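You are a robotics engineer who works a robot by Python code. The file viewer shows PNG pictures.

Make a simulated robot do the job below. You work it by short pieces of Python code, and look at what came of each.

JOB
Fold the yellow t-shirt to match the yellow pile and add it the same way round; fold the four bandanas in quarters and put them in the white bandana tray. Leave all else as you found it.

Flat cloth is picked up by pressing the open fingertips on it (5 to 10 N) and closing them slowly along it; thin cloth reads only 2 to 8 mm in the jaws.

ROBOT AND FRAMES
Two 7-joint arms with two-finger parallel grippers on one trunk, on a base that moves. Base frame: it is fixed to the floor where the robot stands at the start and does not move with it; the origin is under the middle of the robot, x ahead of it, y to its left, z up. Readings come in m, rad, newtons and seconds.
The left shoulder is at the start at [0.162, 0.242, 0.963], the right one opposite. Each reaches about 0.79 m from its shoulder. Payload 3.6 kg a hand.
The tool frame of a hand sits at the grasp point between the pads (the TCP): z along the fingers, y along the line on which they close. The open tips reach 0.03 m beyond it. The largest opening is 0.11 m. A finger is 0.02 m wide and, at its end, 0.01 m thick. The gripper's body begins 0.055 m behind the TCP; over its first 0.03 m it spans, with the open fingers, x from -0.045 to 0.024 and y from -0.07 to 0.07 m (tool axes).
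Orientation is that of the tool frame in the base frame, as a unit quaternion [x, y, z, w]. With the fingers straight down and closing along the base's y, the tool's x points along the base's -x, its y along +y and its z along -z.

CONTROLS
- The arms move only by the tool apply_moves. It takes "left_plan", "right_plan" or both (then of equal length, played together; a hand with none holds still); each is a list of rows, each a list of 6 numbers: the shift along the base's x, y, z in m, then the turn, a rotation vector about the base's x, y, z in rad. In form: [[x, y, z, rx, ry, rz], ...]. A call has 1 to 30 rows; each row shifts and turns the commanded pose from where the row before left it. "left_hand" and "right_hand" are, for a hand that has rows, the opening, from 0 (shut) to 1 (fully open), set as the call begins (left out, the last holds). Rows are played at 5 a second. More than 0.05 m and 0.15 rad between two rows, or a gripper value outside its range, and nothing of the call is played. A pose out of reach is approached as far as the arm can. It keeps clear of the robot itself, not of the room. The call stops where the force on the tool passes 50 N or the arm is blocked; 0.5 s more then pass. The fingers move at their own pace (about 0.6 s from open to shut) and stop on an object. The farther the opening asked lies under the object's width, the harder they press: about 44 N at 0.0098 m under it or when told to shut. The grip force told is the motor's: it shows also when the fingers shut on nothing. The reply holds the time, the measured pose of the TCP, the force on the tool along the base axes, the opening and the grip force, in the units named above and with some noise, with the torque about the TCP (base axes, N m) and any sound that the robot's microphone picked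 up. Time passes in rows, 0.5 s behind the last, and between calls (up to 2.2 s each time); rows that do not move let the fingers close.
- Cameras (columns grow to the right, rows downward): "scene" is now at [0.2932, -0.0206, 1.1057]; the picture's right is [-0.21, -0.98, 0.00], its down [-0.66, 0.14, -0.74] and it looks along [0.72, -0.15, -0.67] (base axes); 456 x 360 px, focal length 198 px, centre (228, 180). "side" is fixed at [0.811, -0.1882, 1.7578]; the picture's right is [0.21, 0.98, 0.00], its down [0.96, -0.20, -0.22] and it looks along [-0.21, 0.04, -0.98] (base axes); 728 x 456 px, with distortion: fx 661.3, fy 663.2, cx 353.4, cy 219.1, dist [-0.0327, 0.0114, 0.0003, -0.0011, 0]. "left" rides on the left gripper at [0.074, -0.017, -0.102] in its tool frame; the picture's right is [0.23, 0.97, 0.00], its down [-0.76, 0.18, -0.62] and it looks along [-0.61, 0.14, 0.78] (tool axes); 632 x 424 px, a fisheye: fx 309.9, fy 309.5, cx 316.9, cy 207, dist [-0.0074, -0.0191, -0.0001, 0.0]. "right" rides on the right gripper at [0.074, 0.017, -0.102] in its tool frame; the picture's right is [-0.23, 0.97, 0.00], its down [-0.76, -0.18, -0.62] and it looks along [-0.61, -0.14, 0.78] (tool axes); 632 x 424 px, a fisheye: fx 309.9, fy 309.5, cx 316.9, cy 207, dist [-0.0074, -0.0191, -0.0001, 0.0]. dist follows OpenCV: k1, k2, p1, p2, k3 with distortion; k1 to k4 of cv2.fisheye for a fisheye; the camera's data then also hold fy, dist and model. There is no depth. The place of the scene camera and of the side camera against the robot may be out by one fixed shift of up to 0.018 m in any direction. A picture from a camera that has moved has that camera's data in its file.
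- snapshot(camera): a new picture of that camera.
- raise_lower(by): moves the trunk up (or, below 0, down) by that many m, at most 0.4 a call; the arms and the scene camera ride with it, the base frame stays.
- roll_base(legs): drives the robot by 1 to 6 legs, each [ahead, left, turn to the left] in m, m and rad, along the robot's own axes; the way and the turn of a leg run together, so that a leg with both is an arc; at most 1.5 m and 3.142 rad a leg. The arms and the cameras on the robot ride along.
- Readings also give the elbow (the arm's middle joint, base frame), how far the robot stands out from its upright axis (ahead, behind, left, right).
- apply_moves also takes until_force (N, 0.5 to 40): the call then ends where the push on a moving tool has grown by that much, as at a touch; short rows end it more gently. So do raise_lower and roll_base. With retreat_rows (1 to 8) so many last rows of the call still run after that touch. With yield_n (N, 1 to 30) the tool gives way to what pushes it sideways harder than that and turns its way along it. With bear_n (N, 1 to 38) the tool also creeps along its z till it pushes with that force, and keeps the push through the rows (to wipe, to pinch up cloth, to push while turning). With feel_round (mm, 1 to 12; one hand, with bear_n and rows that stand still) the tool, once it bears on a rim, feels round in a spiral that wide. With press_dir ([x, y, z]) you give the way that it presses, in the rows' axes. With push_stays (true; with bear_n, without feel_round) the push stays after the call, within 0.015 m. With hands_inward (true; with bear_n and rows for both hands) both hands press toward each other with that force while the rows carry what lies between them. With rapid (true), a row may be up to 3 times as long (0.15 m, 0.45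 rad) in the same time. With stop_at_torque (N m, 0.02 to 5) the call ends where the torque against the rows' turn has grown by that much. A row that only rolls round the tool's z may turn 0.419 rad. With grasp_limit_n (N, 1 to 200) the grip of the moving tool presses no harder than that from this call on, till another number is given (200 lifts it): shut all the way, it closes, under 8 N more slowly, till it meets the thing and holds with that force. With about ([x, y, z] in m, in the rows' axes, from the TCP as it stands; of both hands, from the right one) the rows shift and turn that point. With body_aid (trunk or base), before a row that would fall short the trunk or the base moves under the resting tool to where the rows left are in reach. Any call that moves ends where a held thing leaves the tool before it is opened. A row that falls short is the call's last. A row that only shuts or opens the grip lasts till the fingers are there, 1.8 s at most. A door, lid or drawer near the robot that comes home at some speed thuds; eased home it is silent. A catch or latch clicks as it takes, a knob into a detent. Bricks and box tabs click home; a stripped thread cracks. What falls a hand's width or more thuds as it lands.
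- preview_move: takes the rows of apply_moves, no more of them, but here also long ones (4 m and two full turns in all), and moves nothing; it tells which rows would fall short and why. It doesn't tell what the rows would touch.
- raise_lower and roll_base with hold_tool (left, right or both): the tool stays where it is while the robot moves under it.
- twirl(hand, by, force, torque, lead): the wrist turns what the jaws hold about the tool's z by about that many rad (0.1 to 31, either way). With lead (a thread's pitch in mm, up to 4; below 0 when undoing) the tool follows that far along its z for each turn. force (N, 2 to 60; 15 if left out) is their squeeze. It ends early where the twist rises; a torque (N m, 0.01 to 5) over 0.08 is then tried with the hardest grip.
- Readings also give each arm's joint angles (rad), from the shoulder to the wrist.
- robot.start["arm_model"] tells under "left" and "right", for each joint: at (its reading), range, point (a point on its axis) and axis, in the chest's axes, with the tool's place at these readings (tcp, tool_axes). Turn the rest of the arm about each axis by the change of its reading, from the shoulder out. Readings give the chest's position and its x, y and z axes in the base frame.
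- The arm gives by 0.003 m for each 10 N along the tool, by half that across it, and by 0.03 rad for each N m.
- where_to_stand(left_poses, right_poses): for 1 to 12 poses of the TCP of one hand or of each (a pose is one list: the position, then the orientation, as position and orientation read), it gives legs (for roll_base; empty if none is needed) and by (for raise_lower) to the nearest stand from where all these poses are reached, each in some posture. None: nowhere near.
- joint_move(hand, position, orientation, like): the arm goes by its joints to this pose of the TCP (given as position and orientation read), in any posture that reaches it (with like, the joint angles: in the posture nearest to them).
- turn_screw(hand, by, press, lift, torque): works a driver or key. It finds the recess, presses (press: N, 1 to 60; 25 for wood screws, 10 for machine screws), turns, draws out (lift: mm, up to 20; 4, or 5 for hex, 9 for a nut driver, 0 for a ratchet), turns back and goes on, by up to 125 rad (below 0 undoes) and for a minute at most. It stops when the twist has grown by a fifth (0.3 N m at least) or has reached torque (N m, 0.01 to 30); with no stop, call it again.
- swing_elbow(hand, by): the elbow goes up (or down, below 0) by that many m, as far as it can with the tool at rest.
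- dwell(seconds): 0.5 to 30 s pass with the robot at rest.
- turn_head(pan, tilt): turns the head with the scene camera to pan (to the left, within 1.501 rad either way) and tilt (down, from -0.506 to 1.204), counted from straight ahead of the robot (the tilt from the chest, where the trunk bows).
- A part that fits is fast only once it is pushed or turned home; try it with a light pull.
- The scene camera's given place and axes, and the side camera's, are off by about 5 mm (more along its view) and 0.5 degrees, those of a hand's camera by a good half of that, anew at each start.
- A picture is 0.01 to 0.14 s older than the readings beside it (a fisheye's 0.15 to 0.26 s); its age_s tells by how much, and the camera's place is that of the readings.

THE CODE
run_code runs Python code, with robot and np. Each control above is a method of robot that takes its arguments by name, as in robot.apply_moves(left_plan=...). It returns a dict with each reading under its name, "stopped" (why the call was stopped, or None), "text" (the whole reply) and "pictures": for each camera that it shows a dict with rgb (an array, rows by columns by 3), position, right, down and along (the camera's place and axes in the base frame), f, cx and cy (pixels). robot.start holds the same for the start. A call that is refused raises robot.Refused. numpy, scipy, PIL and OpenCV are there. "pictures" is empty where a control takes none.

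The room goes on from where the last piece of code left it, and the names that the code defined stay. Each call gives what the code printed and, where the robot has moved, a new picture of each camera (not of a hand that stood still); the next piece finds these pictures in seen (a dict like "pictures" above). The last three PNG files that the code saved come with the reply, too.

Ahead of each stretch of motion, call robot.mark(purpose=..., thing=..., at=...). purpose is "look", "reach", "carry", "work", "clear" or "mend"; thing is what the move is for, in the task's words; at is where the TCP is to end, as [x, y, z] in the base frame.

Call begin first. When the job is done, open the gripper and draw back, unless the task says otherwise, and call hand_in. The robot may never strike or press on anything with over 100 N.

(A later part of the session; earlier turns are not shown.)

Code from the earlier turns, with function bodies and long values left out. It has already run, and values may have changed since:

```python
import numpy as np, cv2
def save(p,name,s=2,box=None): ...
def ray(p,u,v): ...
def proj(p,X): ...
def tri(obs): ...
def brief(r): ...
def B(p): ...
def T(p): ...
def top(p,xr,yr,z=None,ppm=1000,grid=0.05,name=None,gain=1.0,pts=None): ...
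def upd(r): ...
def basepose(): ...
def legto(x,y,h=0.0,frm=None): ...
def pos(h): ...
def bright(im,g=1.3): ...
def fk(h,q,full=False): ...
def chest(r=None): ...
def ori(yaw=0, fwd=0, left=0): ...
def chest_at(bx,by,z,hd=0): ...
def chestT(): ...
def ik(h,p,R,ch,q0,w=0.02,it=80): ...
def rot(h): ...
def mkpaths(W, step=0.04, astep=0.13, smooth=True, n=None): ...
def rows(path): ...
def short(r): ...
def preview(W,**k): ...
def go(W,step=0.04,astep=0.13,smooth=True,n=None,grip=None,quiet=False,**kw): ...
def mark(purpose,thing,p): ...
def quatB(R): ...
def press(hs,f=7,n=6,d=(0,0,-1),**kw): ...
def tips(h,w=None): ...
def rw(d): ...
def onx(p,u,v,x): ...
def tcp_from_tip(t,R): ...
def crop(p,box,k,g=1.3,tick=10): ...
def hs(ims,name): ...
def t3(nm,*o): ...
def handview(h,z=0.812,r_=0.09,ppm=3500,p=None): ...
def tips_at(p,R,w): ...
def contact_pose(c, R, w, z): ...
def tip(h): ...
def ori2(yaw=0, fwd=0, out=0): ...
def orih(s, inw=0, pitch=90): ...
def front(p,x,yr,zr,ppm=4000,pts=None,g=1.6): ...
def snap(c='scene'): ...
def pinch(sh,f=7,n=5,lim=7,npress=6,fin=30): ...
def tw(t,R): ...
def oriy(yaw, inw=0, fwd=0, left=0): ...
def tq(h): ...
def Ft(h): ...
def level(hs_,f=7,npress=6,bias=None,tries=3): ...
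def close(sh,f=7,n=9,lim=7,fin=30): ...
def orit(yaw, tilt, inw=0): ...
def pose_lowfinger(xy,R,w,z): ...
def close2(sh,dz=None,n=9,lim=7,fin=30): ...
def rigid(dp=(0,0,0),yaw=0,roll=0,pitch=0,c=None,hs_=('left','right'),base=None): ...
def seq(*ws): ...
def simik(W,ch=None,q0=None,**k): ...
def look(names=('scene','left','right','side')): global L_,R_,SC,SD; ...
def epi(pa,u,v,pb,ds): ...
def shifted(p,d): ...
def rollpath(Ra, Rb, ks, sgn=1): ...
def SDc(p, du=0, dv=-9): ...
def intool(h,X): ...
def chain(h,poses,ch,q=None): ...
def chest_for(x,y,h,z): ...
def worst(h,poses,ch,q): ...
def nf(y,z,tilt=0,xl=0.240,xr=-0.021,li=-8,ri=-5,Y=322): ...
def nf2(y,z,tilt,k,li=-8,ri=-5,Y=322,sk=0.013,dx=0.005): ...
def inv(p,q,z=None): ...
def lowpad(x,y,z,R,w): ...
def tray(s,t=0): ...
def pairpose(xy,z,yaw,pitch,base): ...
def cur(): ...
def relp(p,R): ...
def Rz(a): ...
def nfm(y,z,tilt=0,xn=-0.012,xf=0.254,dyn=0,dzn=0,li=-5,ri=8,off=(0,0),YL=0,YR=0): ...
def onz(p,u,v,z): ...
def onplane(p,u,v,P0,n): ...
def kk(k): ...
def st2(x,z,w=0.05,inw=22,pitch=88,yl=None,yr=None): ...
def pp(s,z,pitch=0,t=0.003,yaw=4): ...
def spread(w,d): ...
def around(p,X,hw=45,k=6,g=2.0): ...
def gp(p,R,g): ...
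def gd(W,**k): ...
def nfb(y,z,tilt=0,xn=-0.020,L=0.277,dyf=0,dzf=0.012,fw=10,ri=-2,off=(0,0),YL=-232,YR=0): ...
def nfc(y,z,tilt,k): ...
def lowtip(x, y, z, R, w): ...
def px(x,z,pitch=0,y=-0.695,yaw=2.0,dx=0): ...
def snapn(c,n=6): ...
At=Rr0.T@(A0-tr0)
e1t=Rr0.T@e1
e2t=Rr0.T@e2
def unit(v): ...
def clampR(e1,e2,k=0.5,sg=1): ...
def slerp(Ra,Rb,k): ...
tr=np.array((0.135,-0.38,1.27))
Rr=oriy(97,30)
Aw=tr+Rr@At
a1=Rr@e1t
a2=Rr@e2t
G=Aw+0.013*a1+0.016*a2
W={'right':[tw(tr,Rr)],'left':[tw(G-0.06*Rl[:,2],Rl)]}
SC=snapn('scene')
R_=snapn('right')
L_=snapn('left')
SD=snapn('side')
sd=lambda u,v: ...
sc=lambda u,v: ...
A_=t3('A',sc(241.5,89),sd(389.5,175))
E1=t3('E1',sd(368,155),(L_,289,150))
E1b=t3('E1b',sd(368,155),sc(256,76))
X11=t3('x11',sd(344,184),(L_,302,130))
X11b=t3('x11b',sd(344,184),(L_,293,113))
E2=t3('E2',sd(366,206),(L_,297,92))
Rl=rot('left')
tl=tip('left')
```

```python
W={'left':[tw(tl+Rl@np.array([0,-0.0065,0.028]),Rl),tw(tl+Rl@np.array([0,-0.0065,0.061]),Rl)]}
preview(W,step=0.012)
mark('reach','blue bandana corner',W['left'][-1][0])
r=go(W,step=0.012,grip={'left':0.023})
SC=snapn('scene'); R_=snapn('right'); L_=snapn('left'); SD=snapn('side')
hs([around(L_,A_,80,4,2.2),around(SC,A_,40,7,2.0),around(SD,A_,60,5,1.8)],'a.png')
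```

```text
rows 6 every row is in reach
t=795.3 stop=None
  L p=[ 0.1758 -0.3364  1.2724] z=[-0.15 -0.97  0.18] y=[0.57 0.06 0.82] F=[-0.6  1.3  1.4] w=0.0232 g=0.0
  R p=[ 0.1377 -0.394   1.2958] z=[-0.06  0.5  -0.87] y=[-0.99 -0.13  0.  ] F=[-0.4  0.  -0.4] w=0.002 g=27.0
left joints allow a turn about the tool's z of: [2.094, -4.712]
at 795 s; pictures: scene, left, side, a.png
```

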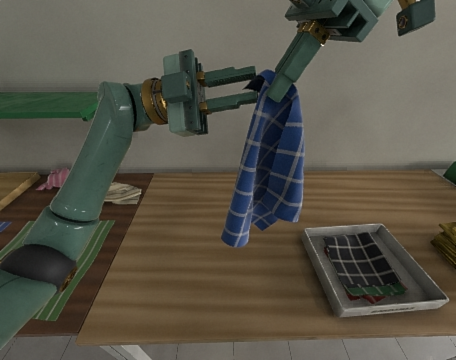

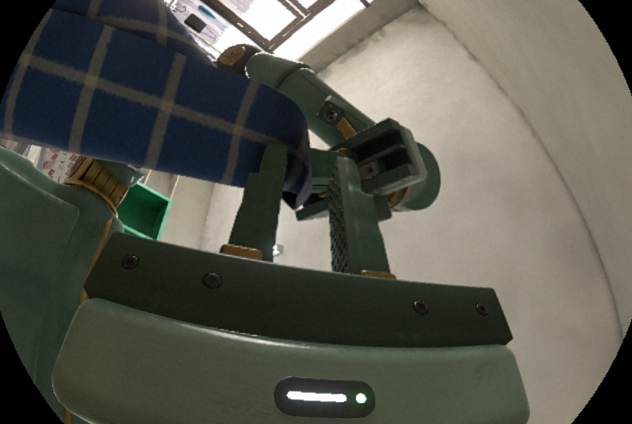

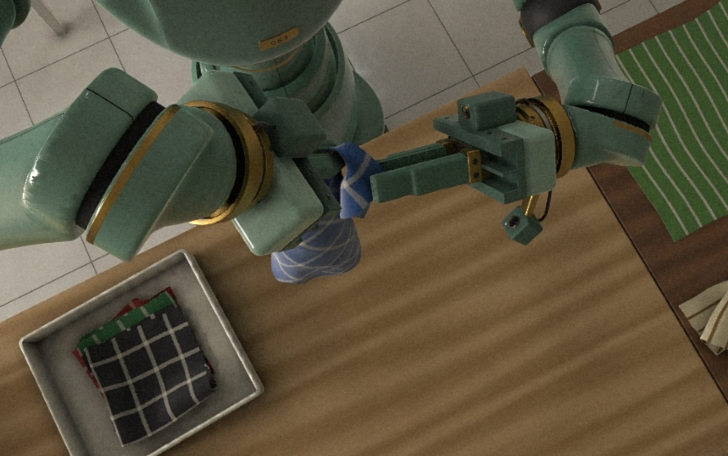

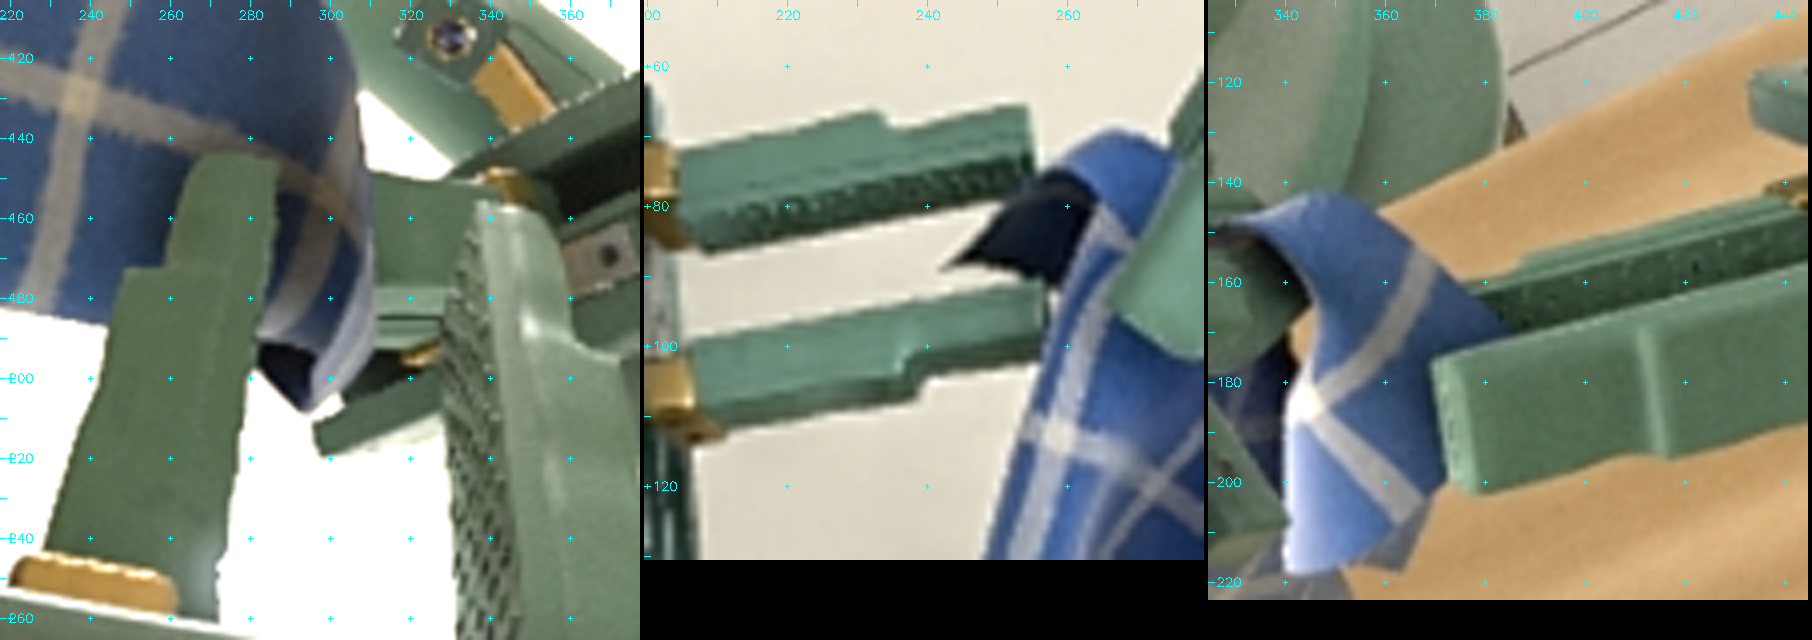

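```python
r=upd(robot.apply_moves(left_plan=[[0]*6],left_hand=0,grasp_limit_n=30)); short(r)
SC=snapn('scene'); L_=snapn('left'); SD=snapn('side')
hs([around(L_,A_,80,4,2.2),around(SC,A_,40,7,2.0),around(SD,A_,60,5,1.8)],'a.png')
tr=tip('right'); Rr=rot('right'); tl=tip('left'); Rl=rot('left')
RH=oriy(0,45); tH=np.array([0.27,-0.32,1.305])
W={'right':[tw(tr-0.03*Rr[:,2]+[0,-0.01,0],Rr),tw((0.14,-0.50,1.27),oriy(75,42)),tw((0.17,-0.52,1.15),oriy(42,62)),tw((0.19,-0.46,1.05),oriy(20,80))],
   'left':[tw(tl+[0.003,0.003,0],Rl),tw((0.20,-0.35,1.285),slerp(Rl,RH,0.33)),tw((0.235,-0.335,1.295),slerp(Rl,RH,0.66)),tw(tH,RH)]}
preview(W); simik(W)
```

```text
t=796.2 stop=None
  L p=[ 0.176  -0.3366  1.2728] z=[-0.15 -0.97  0.19] y=[0.58 0.07 0.81] F=[-0.7  1.2  1.4] w=0.0017 g=40.4
  R p=[ 0.1377 -0.3943  1.2958] z=[-0.06  0.5  -0.86] y=[-0.99 -0.13 -0.  ] F=[-0.3 -0.1 -0.3] w=0.002 g=27.0
left joints allow a turn about the tool's z of: [2.094, -4.712]
rows 19 right hand would fall short: row 1 (row 1: joint 5 at its end (1 is at the shoulder); short by 0.025 m and 0.0 rad; another posture of the arm reaches the last pose; with body_aid the robot looks for a place from which the rows are in reach)
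right worst 0.0192 min [ 0.53  0.45 -1.12  1.42  0.3  -2.21  0.26] max [ 2.04  1.21 -0.58  2.48  2.84 -1.01  1.17] low elbow [-0.14 -0.76  0.97]
left worst 0.0002 min [ 1.12  0.06 -0.99  1.34  1.09 -2.47 -1.37] max [ 2.    0.5  -0.46  2.13  2.41 -0.71  1.98] low elbow [ 0.02 -0.01  1.04]
at 797 s; pictures: scene, left, side, a.png
```

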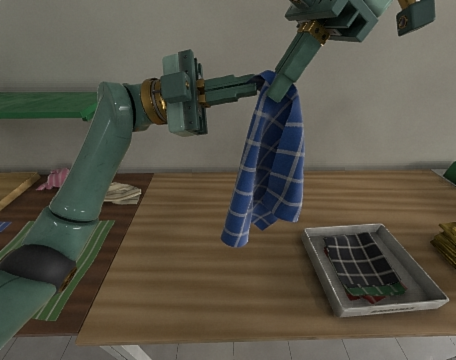

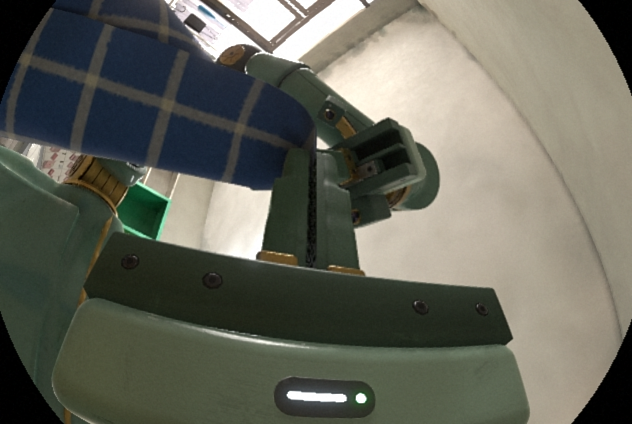

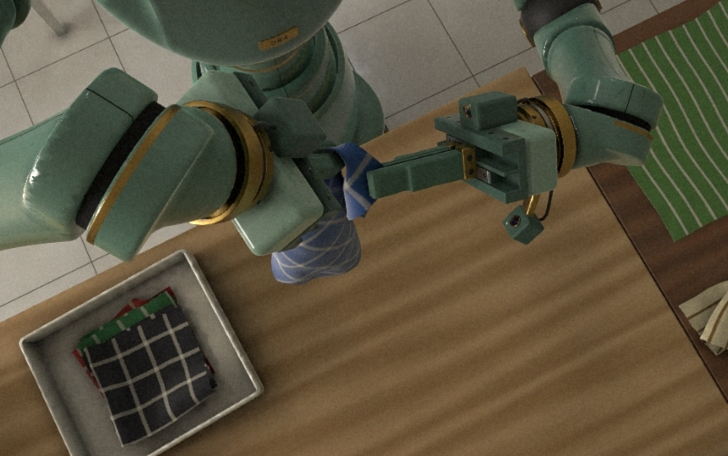

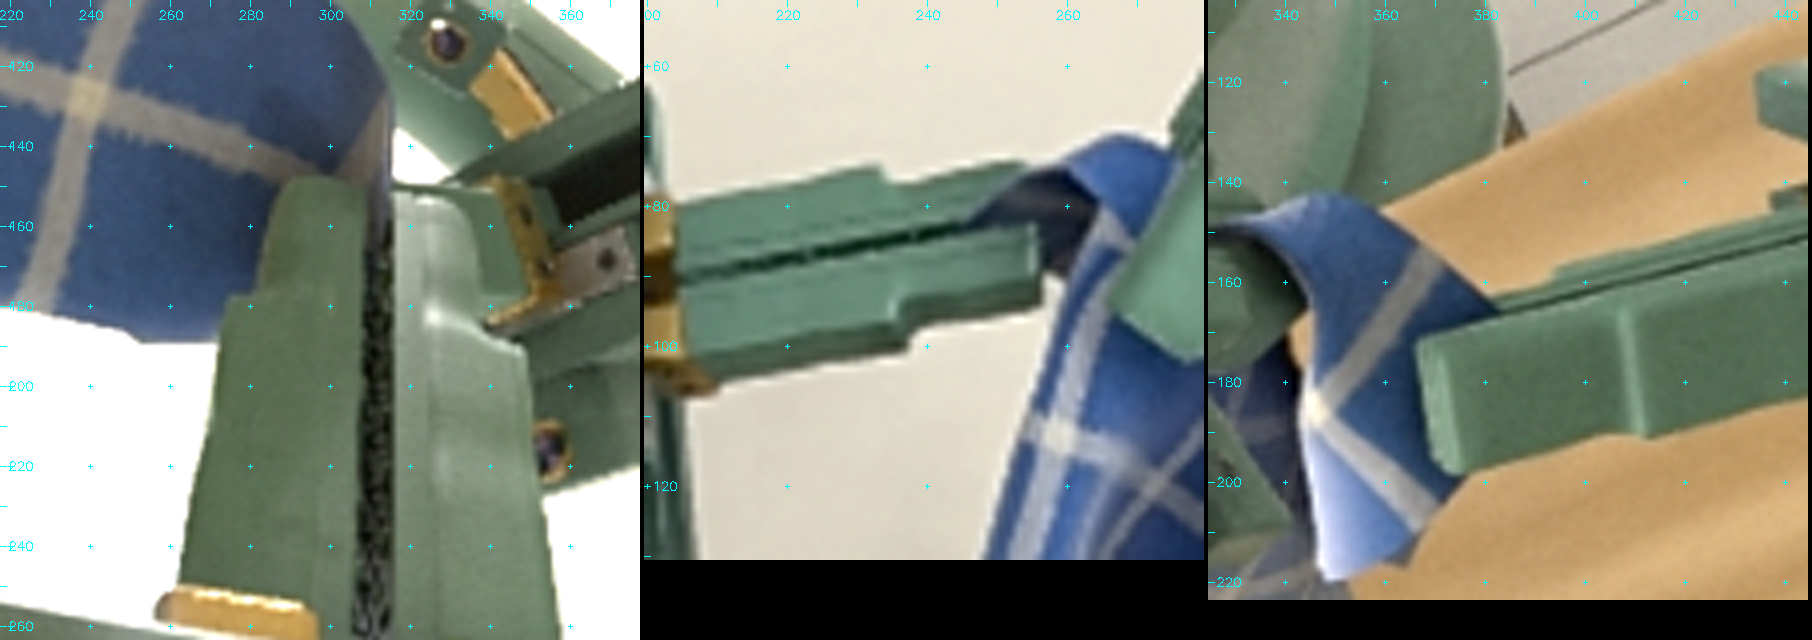

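```python
W={'right':[tw(tr+[-0.003,-0.035,0.003],oriy(88,32)),tw((0.14,-0.50,1.25),oriy(68,44)),tw((0.17,-0.53,1.15),oriy(42,62)),tw((0.185,-0.47,1.05),oriy(20,80))],
   'left':[tw(tl+[0.008,0.006,0],slerp(Rl,RH,0.08)),tw((0.20,-0.345,1.285),slerp(Rl,RH,0.36)),tw((0.235,-0.335,1.295),slerp(Rl,RH,0.68)),tw(tH,RH)]}
preview(W,astep=0.12)
```

```text
rows 20 every row is in reach
at 797 s; pictures: scene, side
```

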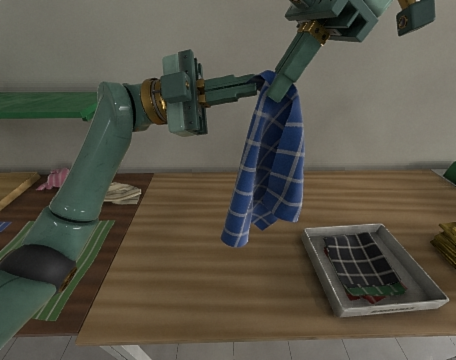

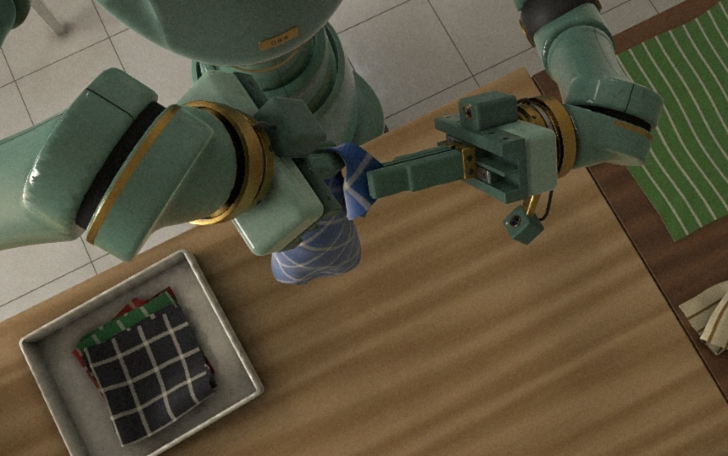

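```python
mark('reach','blue bandana second corner',W['right'][-1][0])
r=upd(robot.apply_moves(right_plan=[[0]*6],right_hand=0.02/0.11))
r=go(W,astep=0.12,grip={'right':0.04})
SC=snapn('scene'); R_=snapn('right'); L_=snapn('left'); SD=snapn('side')
hs([crop(SC,(160,20,300,240),4,2.0,10),crop(SD,(300,180,560,420),3,1.8,20)],'a.png')
hs([bright(L_['rgb'],1.8),bright(R_['rgb'],1.8)],'b.png')
```

```text
t=802.3 stop=None
  L p=[ 0.2491 -0.3199  1.3268] z=[ 0.71 -0.   -0.71] y=[0. 1. 0.] F=[ 0.3  1.1 -0.2] w=0.0017 g=26.9
  R p=[ 0.1561 -0.4801  1.0556] z=[ 0.93  0.33 -0.18] y=[-0.34  0.94  0.  ] F=[-1.1  0.2 -0.3] w=0.04 g=0.0
left joints allow a turn about the tool's z of: [5.061, -1.222]
right joints allow a turn about the tool's z of: [2.793, -5.585]
at 806 s; pictures: scene, right, left, side, a.png, b.png
```

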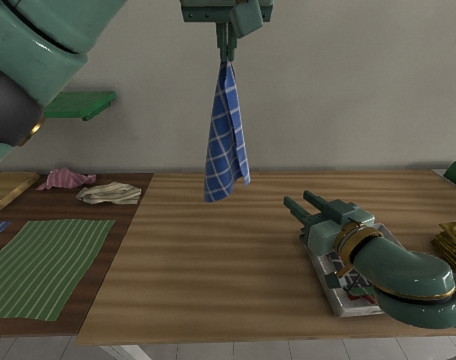

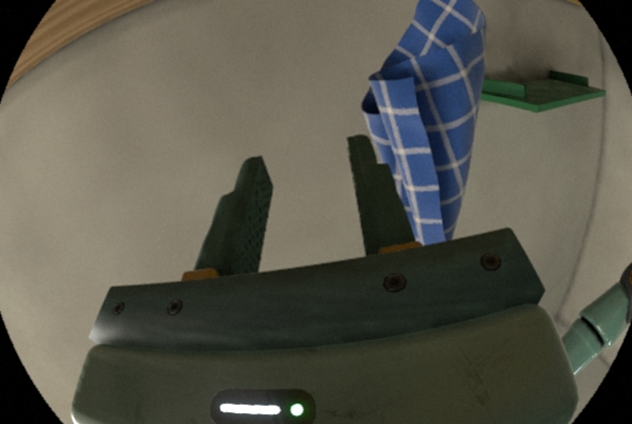

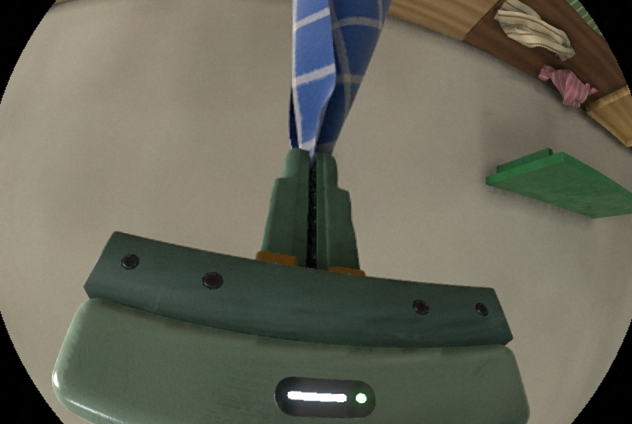

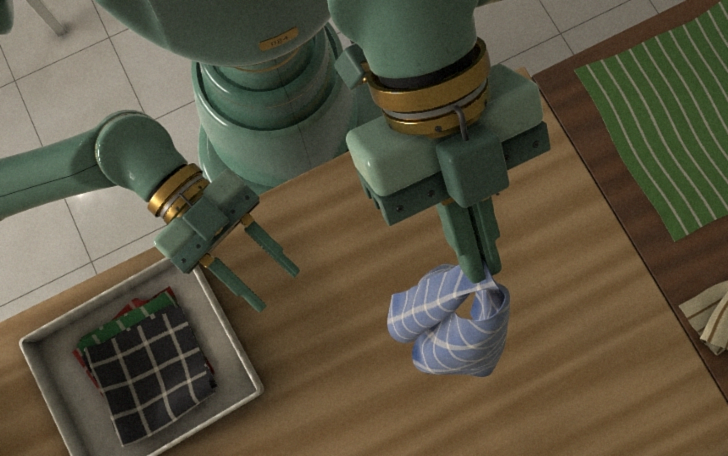

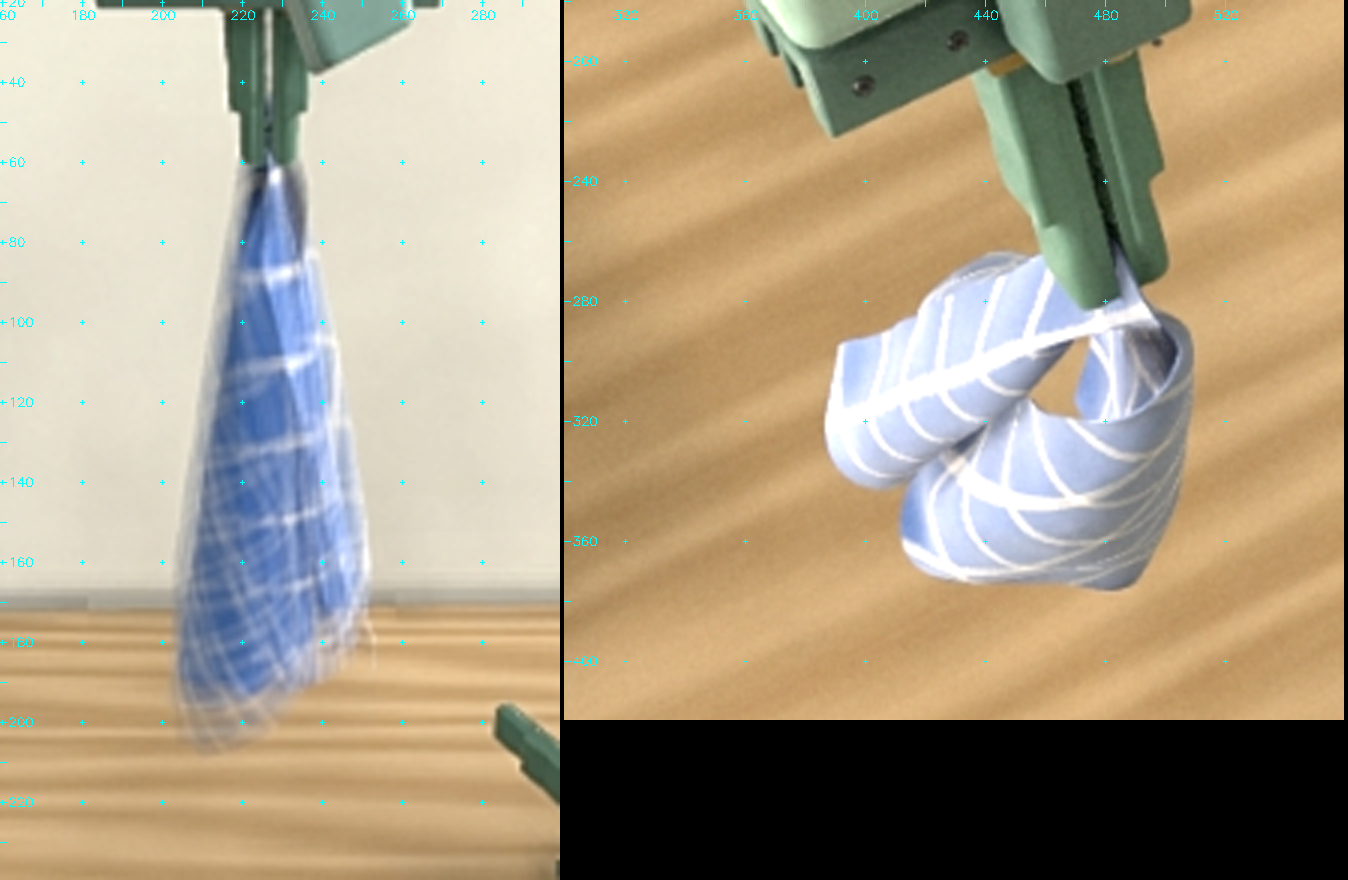

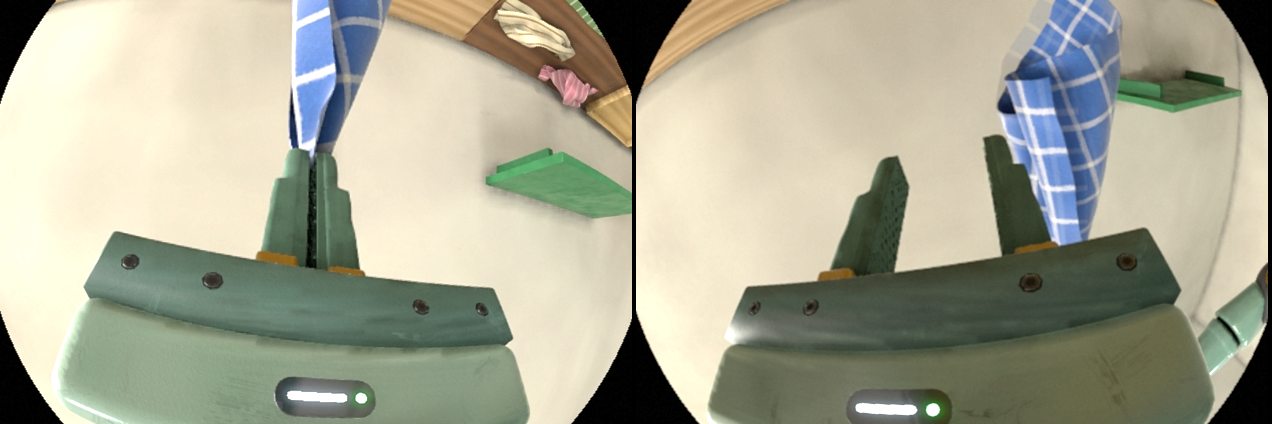

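```python
SC=snapn('scene'); R_=snapn('right'); L_=snapn('left'); SD=snapn('side')
hs([crop(SC,(190,50,270,215),6,2.0,10),crop(SD,(370,240,530,390),6,1.5,10)],'a.png')
hs([crop(R_,(340,0,500,250),4,1.8,10),crop(L_,(270,0,400,170),5,1.8,10)],'b.png')
```

```text
at 806 s; pictures: a.png, b.png
```

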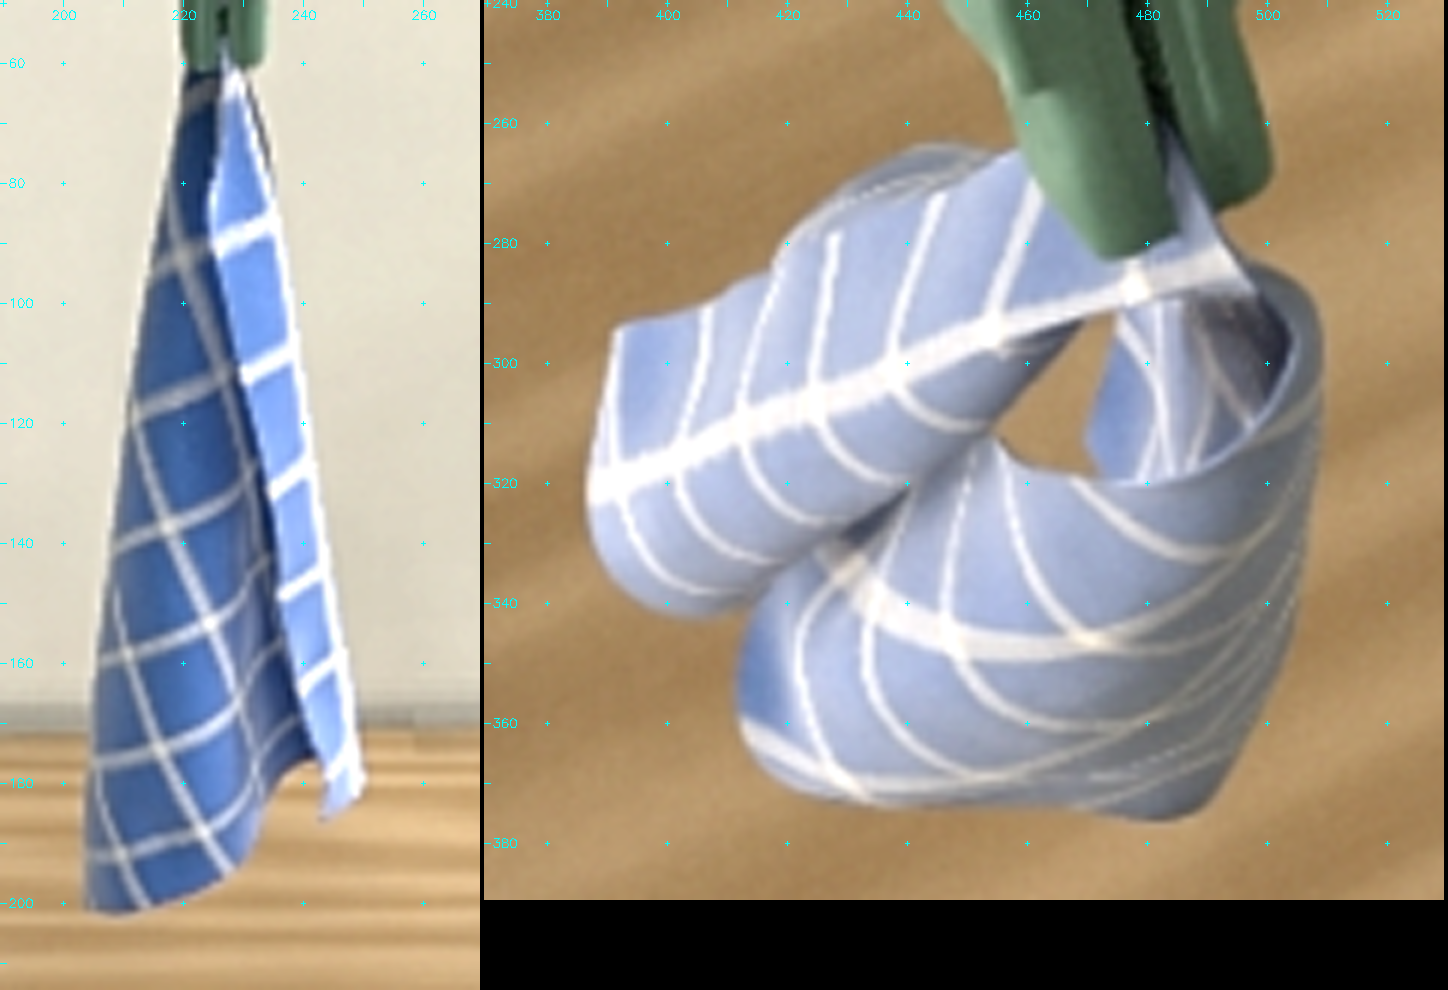

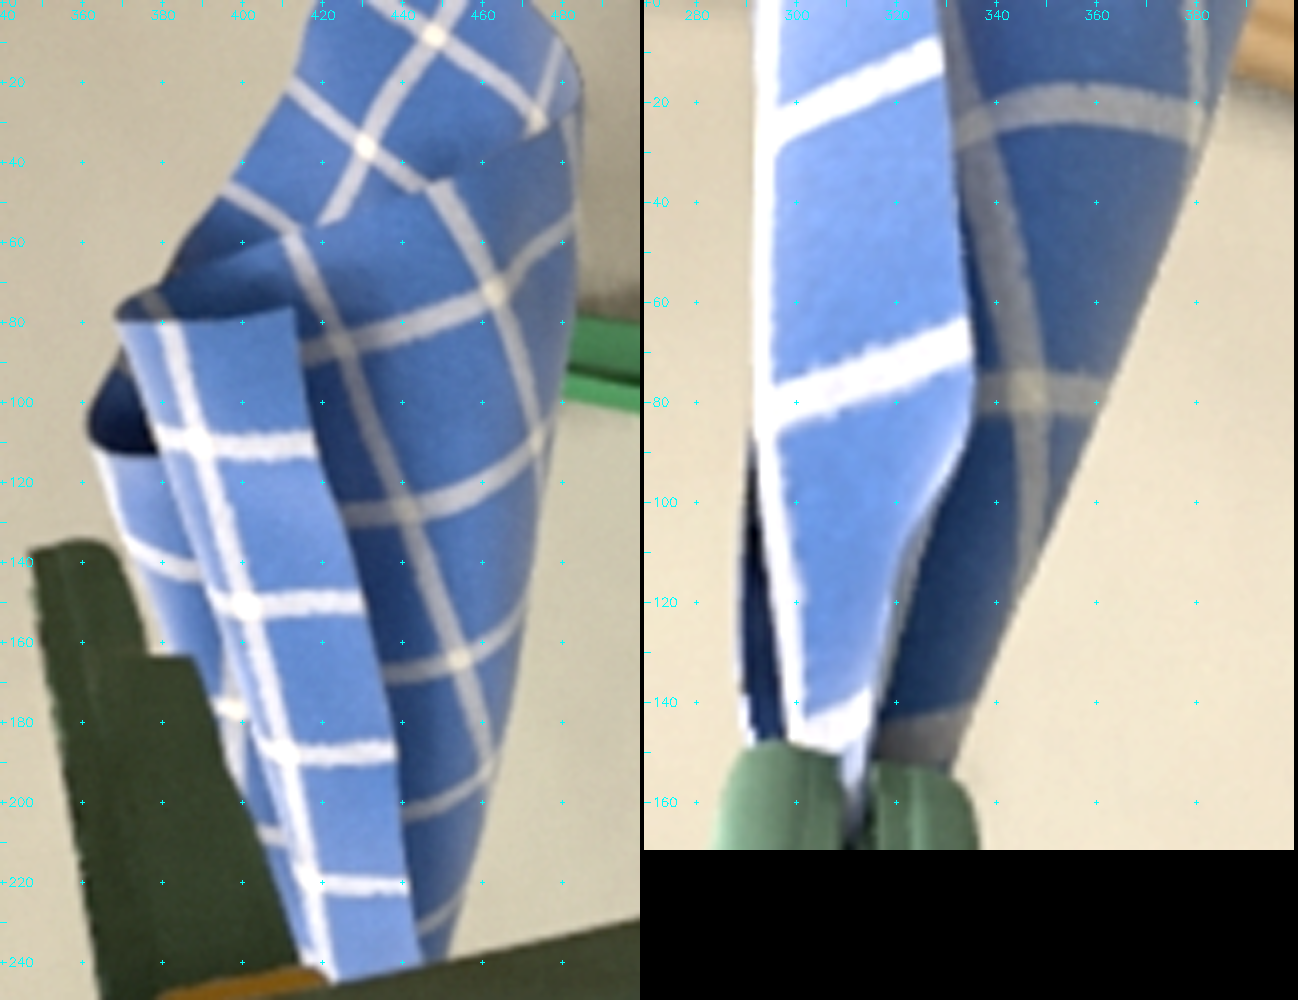

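```python
D_=t3('D',(R_,413,76),(SC,243,186.5),(SD,391,295))
t3('D RS',(R_,413,76),(SC,243,186.5)); t3('D R SD',(R_,413,76),(SD,391,295))
Dl=t3('bottom line',(R_,381,80),(SC,249.5,182),(SD,387,321))
De=t3('edge l1',(R_,418,110),(SC,243.5,180))
De2=t3('edge l2',(R_,430.5,150),(SC,239.5,165.5))
De3=t3('edge l3',(R_,438,187),(SC,236,149))
t3('x',(R_,389,109),(SD,392,319))
t3('x2',(R_,401,151),(SD,402,315))
t3('inner lobe',(R_,484,25),(SC,228,195))
t3('xx',(R_,463,72),(SC,223.5,188.5)); t3('xx2',(R_,425.5,86),(SC,232,181))
print(proj(SC,B(tips('right'))).round(0).tolist()); print(proj(SD,B(tips('right'))).round(0).tolist())
hs([crop(SC,(270,180,330,230),9,2.0,10),crop(SD,(230,240,320,320),7,1.8,10)],'a.png')
```

```text
D [ 0.2486 -0.3632  1.031 ] [0.0021, 0.0019, 0.0004]
D RS [ 0.2488 -0.3629  1.031 ] [0.002, 0.002]
D R SD [ 0.2479 -0.3626  1.0297] [0.0009, 0.0009]
bottom line [ 0.2701 -0.3807  1.0306] [0.002, 0.002, 0.0014]
edge l1 [ 0.2442 -0.364   1.0566] [0.0, 0.0]
edge l2 [ 0.2488 -0.3532  1.0946] [0.0003, 0.0003]
edge l3 [ 0.2534 -0.3444  1.1346] [0.0002, 0.0002]
x [ 0.2725 -0.3758  1.0569] [0.0011, 0.0011]
x2 [ 0.2749 -0.3686  1.0978] [0.001, 0.001]
inner lobe [ 0.224  -0.3178  1.0055] [0.0187, 0.0187]
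xx [ 0.2407 -0.3154  1.0328] [0.001, 0.001]
xx2 [ 0.2625 -0.3386  1.0414] [0.0018, 0.0018]
[[287.0, 197.0], [286.0, 205.0], [283.0, 198.0], [282.0, 206.0], [303.0, 193.0], [302.0, 200.0], [306.0, 192.0], [305.0, 199.0]]
[[289.0, 271.0], [289.0, 271.0], [296.0, 264.0], [295.0, 265.0], [263.0, 298.0], [263.0, 298.0], [256.0, 305.0], [256.0, 305.0]]
at 806 s; pictures: a.png
```

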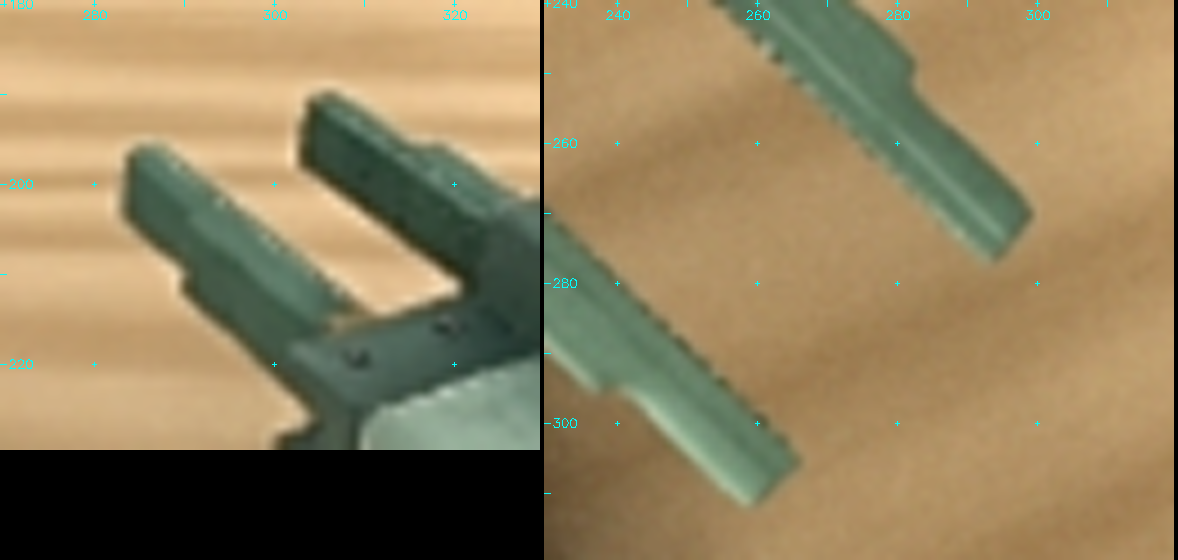

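```python
Rr=oriy(-25,84); D0=np.array([0.246,-0.3635,1.031])
G=D0+np.array([0,0,0.015])+0.018*np.array([np.cos(np.radians(-27)),np.sin(np.radians(-27)),0])-0.003*Rr[:,1]
pre=G-0.05*Rr[:,2]
W={'right':[tw((0.182,-0.39,1.052),oriy(-4,82)),tw(pre,Rr)]}
Wf={'right':W['right']+[tw(G,Rr)]}
preview(Wf,step=0.03); simik(Wf)
```

```text
rows 8 every row is in reach
right worst 0.0002 min [ 0.74 -0.12 -1.13  1.7  -0.18 -2.24  1.56] max [ 0.85  0.96 -1.05  2.48  0.21 -1.24  1.84] low elbow [-0.06 -0.56  0.93]
at 806 s; pictures: scene, side
```

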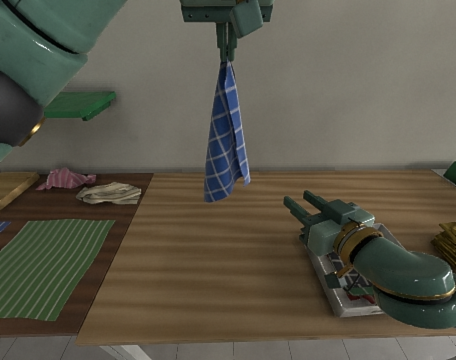

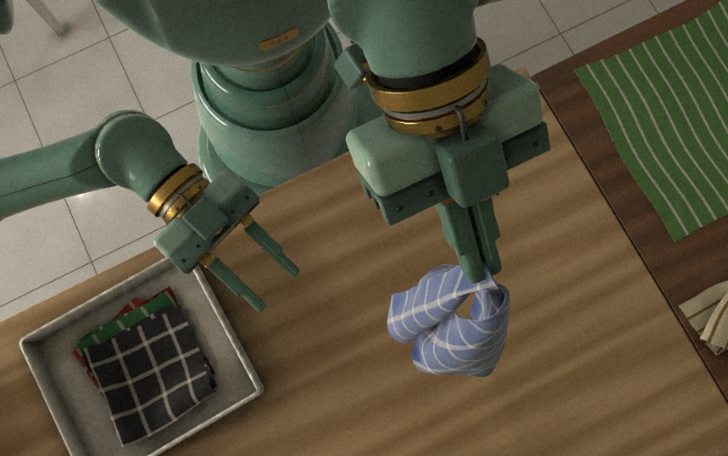

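```python
mark('reach','blue bandana second corner',tw(G,Rr)[0])
r=go(W,step=0.025,astep=0.11,grip={'right':0.026})
print('elbow',T(r['right_elbow']))
Rprev=R_
SC=snapn('scene'); R_=snapn('right'); SD=snapn('side')
hs([crop(R_,(220,0,420,220),4,1.8,10),around(SD,D0,50,7,1.6)],'a.png')
print(proj(R_,B(D0)),proj(SD,B(tips('right'))).round(0).tolist())
```

```text
t=808.4 stop=None
  L p=[ 0.2492 -0.3201  1.3264] z=[ 0.71 -0.   -0.71] y=[0.01 1.   0.  ] F=[ 0.2  0.8 -0.4] w=0.0017 g=26.2
  R p=[ 0.189  -0.3406  1.0548] z=[ 0.9  -0.42 -0.1 ] y=[0.43 0.9  0.  ] F=[-0.8 -0.3 -0.3] w=0.0261 g=0.0
right joints allow a turn about the tool's z of: [1.222, -5.585]
elbow [-0.0591 -0.5063  0.9439]
[307.8182 105.7049] [[399.0, 261.0], [398.0, 262.0], [409.0, 261.0], [407.0, 262.0], [375.0, 262.0], [374.0, 263.0], [365.0, 262.0], [365.0, 263.0]]
at 809 s; pictures: scene, right, side, a.png
```

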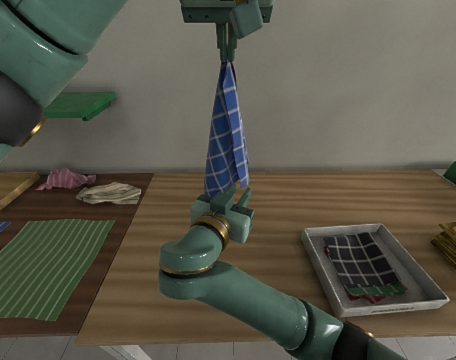

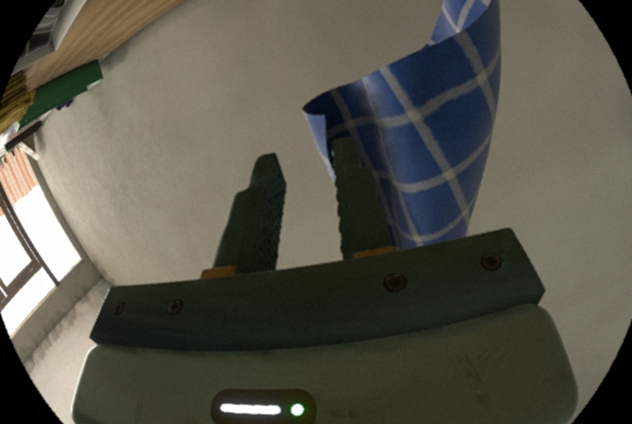

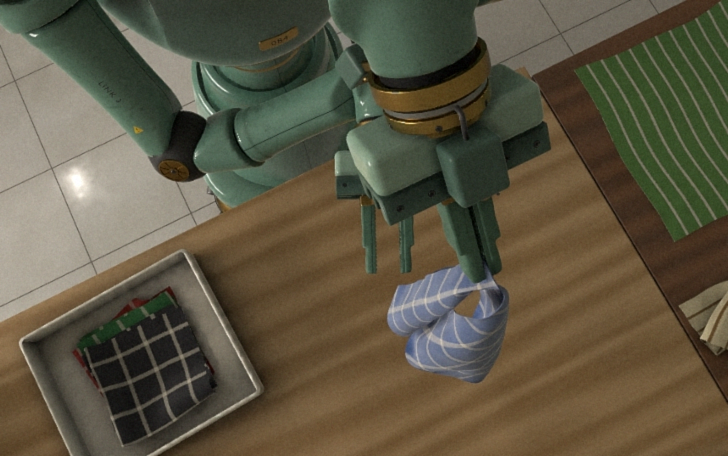

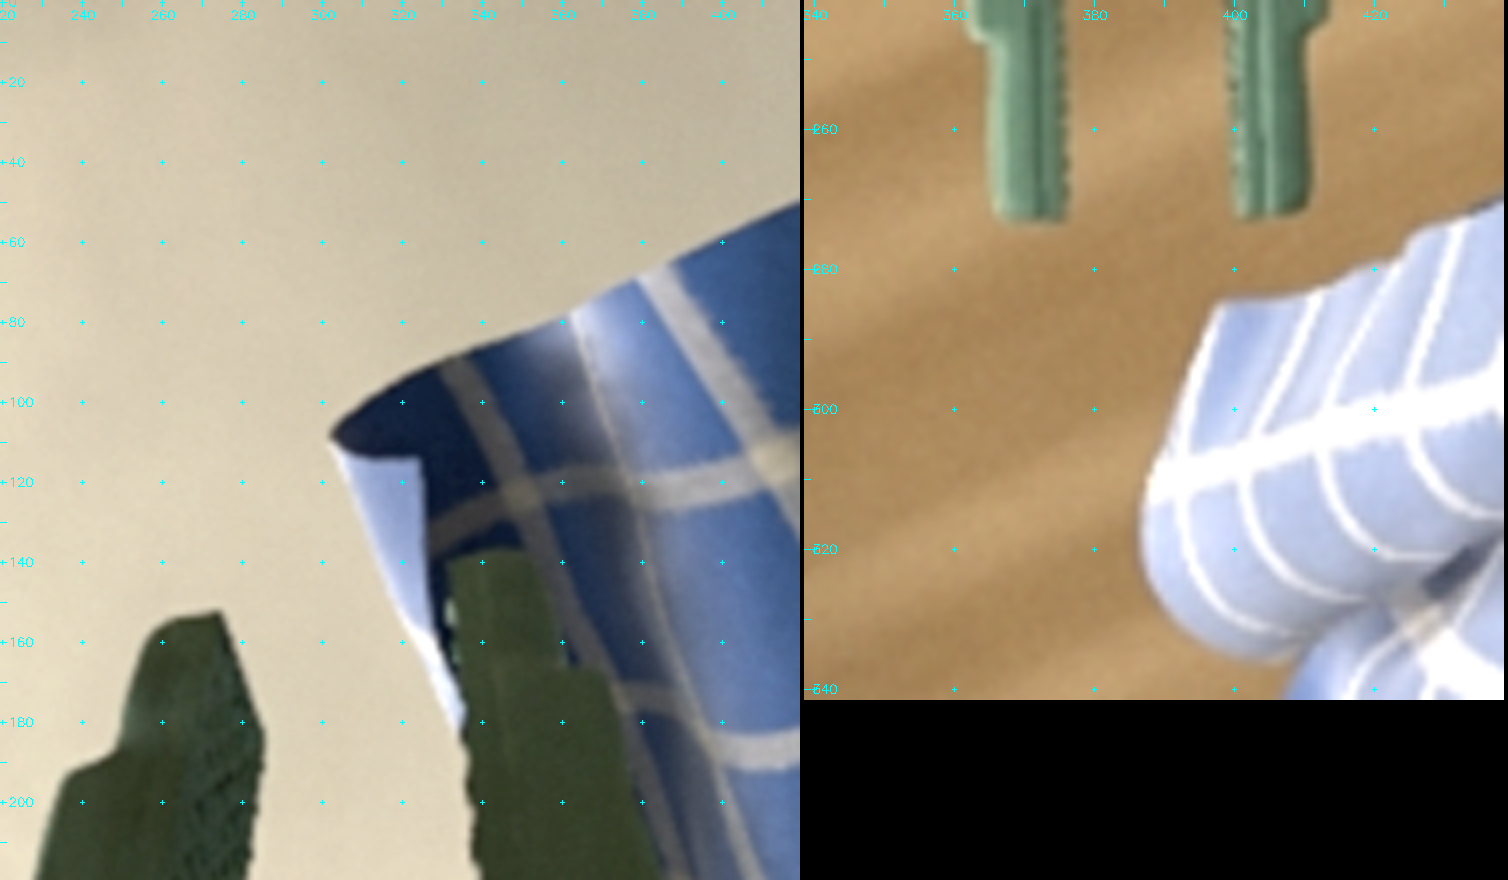

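```python
R2=snapn('right'); SD2=snapn('side')
hs([crop(R2,(280,60,400,200),5,1.8,10),around(SD2,D0,50,7,1.6)],'a.png')
sd=lambda u,v:(SD,u-1,v-11)
Rr=rot('right'); tr=tip('right')
D_=t3('D',(R_,324.5,114),sd(398,285)); Dl=t3('bl',(R_,305,112),sd(387.5,311))
I1=t3('inner',(R_,332,90),sd(408,335))
for P in (D_,Dl,I1): print((Rr.T@(P-tr)).round(4))
```

```text
D [ 0.2313 -0.3468  1.0323] [0.0003, 0.0003]
bl [ 0.2517 -0.3705  1.0363] [0.0005, 0.0005]
inner [ 0.2838 -0.3639  1.0319] [0.0013, 0.0013]
[0.0183 0.0124 0.0129]
[ 0.0114 -0.0004  0.041 ]
[0.0131 0.0193 0.0675]
at 809 s; pictures: a.png
```

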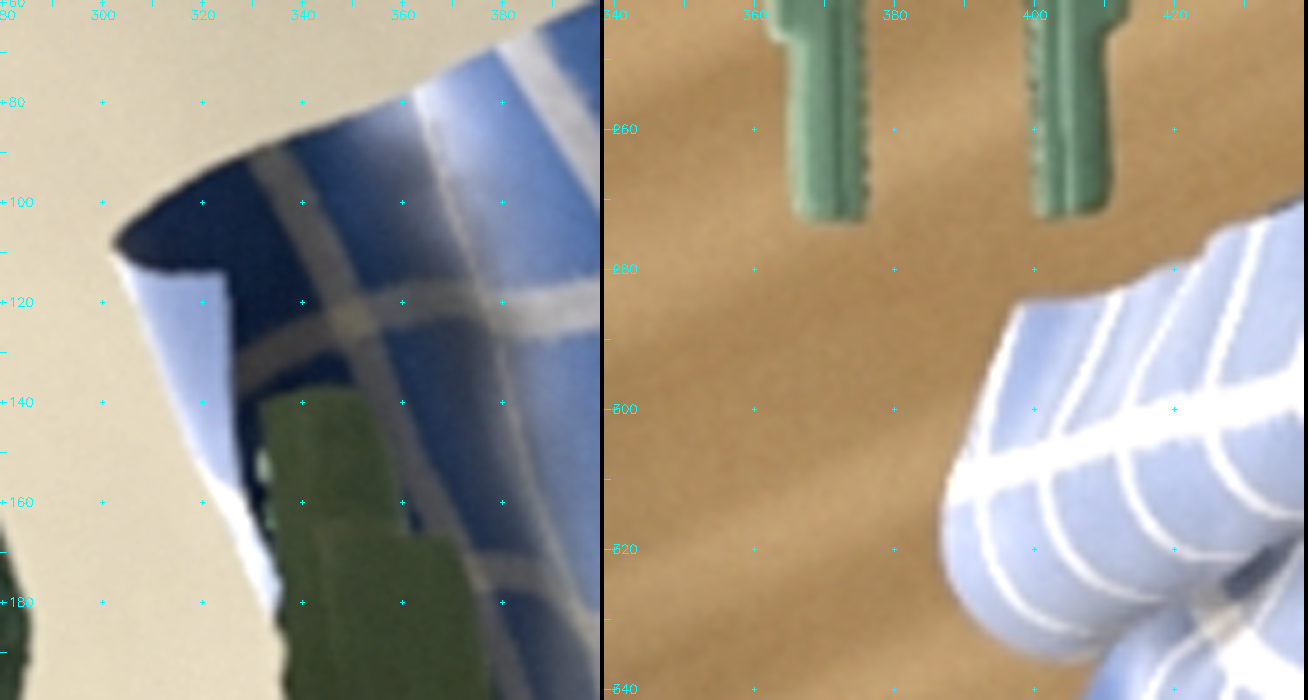

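```python
W={'right':[tw(tr+Rr@np.array([0.002,0.0085,0.003]),Rr),tw(tr+Rr@np.array([0.002,0.0085,0.031]),Rr)]}
mark('reach','blue bandana second corner',W['right'][-1][0])
r=go(W,step=0.009,grip={'right':0.031})
R_=snap('right'); SD=snap('side')
hs([crop(R_,(240,100,400,260),4,2.2,10),around(SD,D0,50,7,1.6)],'a.png')
```

```text
t=810.7 stop=None
  L p=[ 0.2493 -0.3202  1.3264] z=[ 0.71 -0.   -0.71] y=[0.01 1.   0.  ] F=[ 0.3  1.1 -0.2] w=0.0017 g=26.5
  R p=[ 0.2206 -0.3461  1.0496] z=[ 0.9  -0.42 -0.1 ] y=[ 0.42  0.91 -0.  ] F=[-0.8 -0.2 -0.6] w=0.031 g=0.1
right joints allow a turn about the tool's z of: [1.396, -5.76]
at 811 s; pictures: scene, right, side, a.png
```

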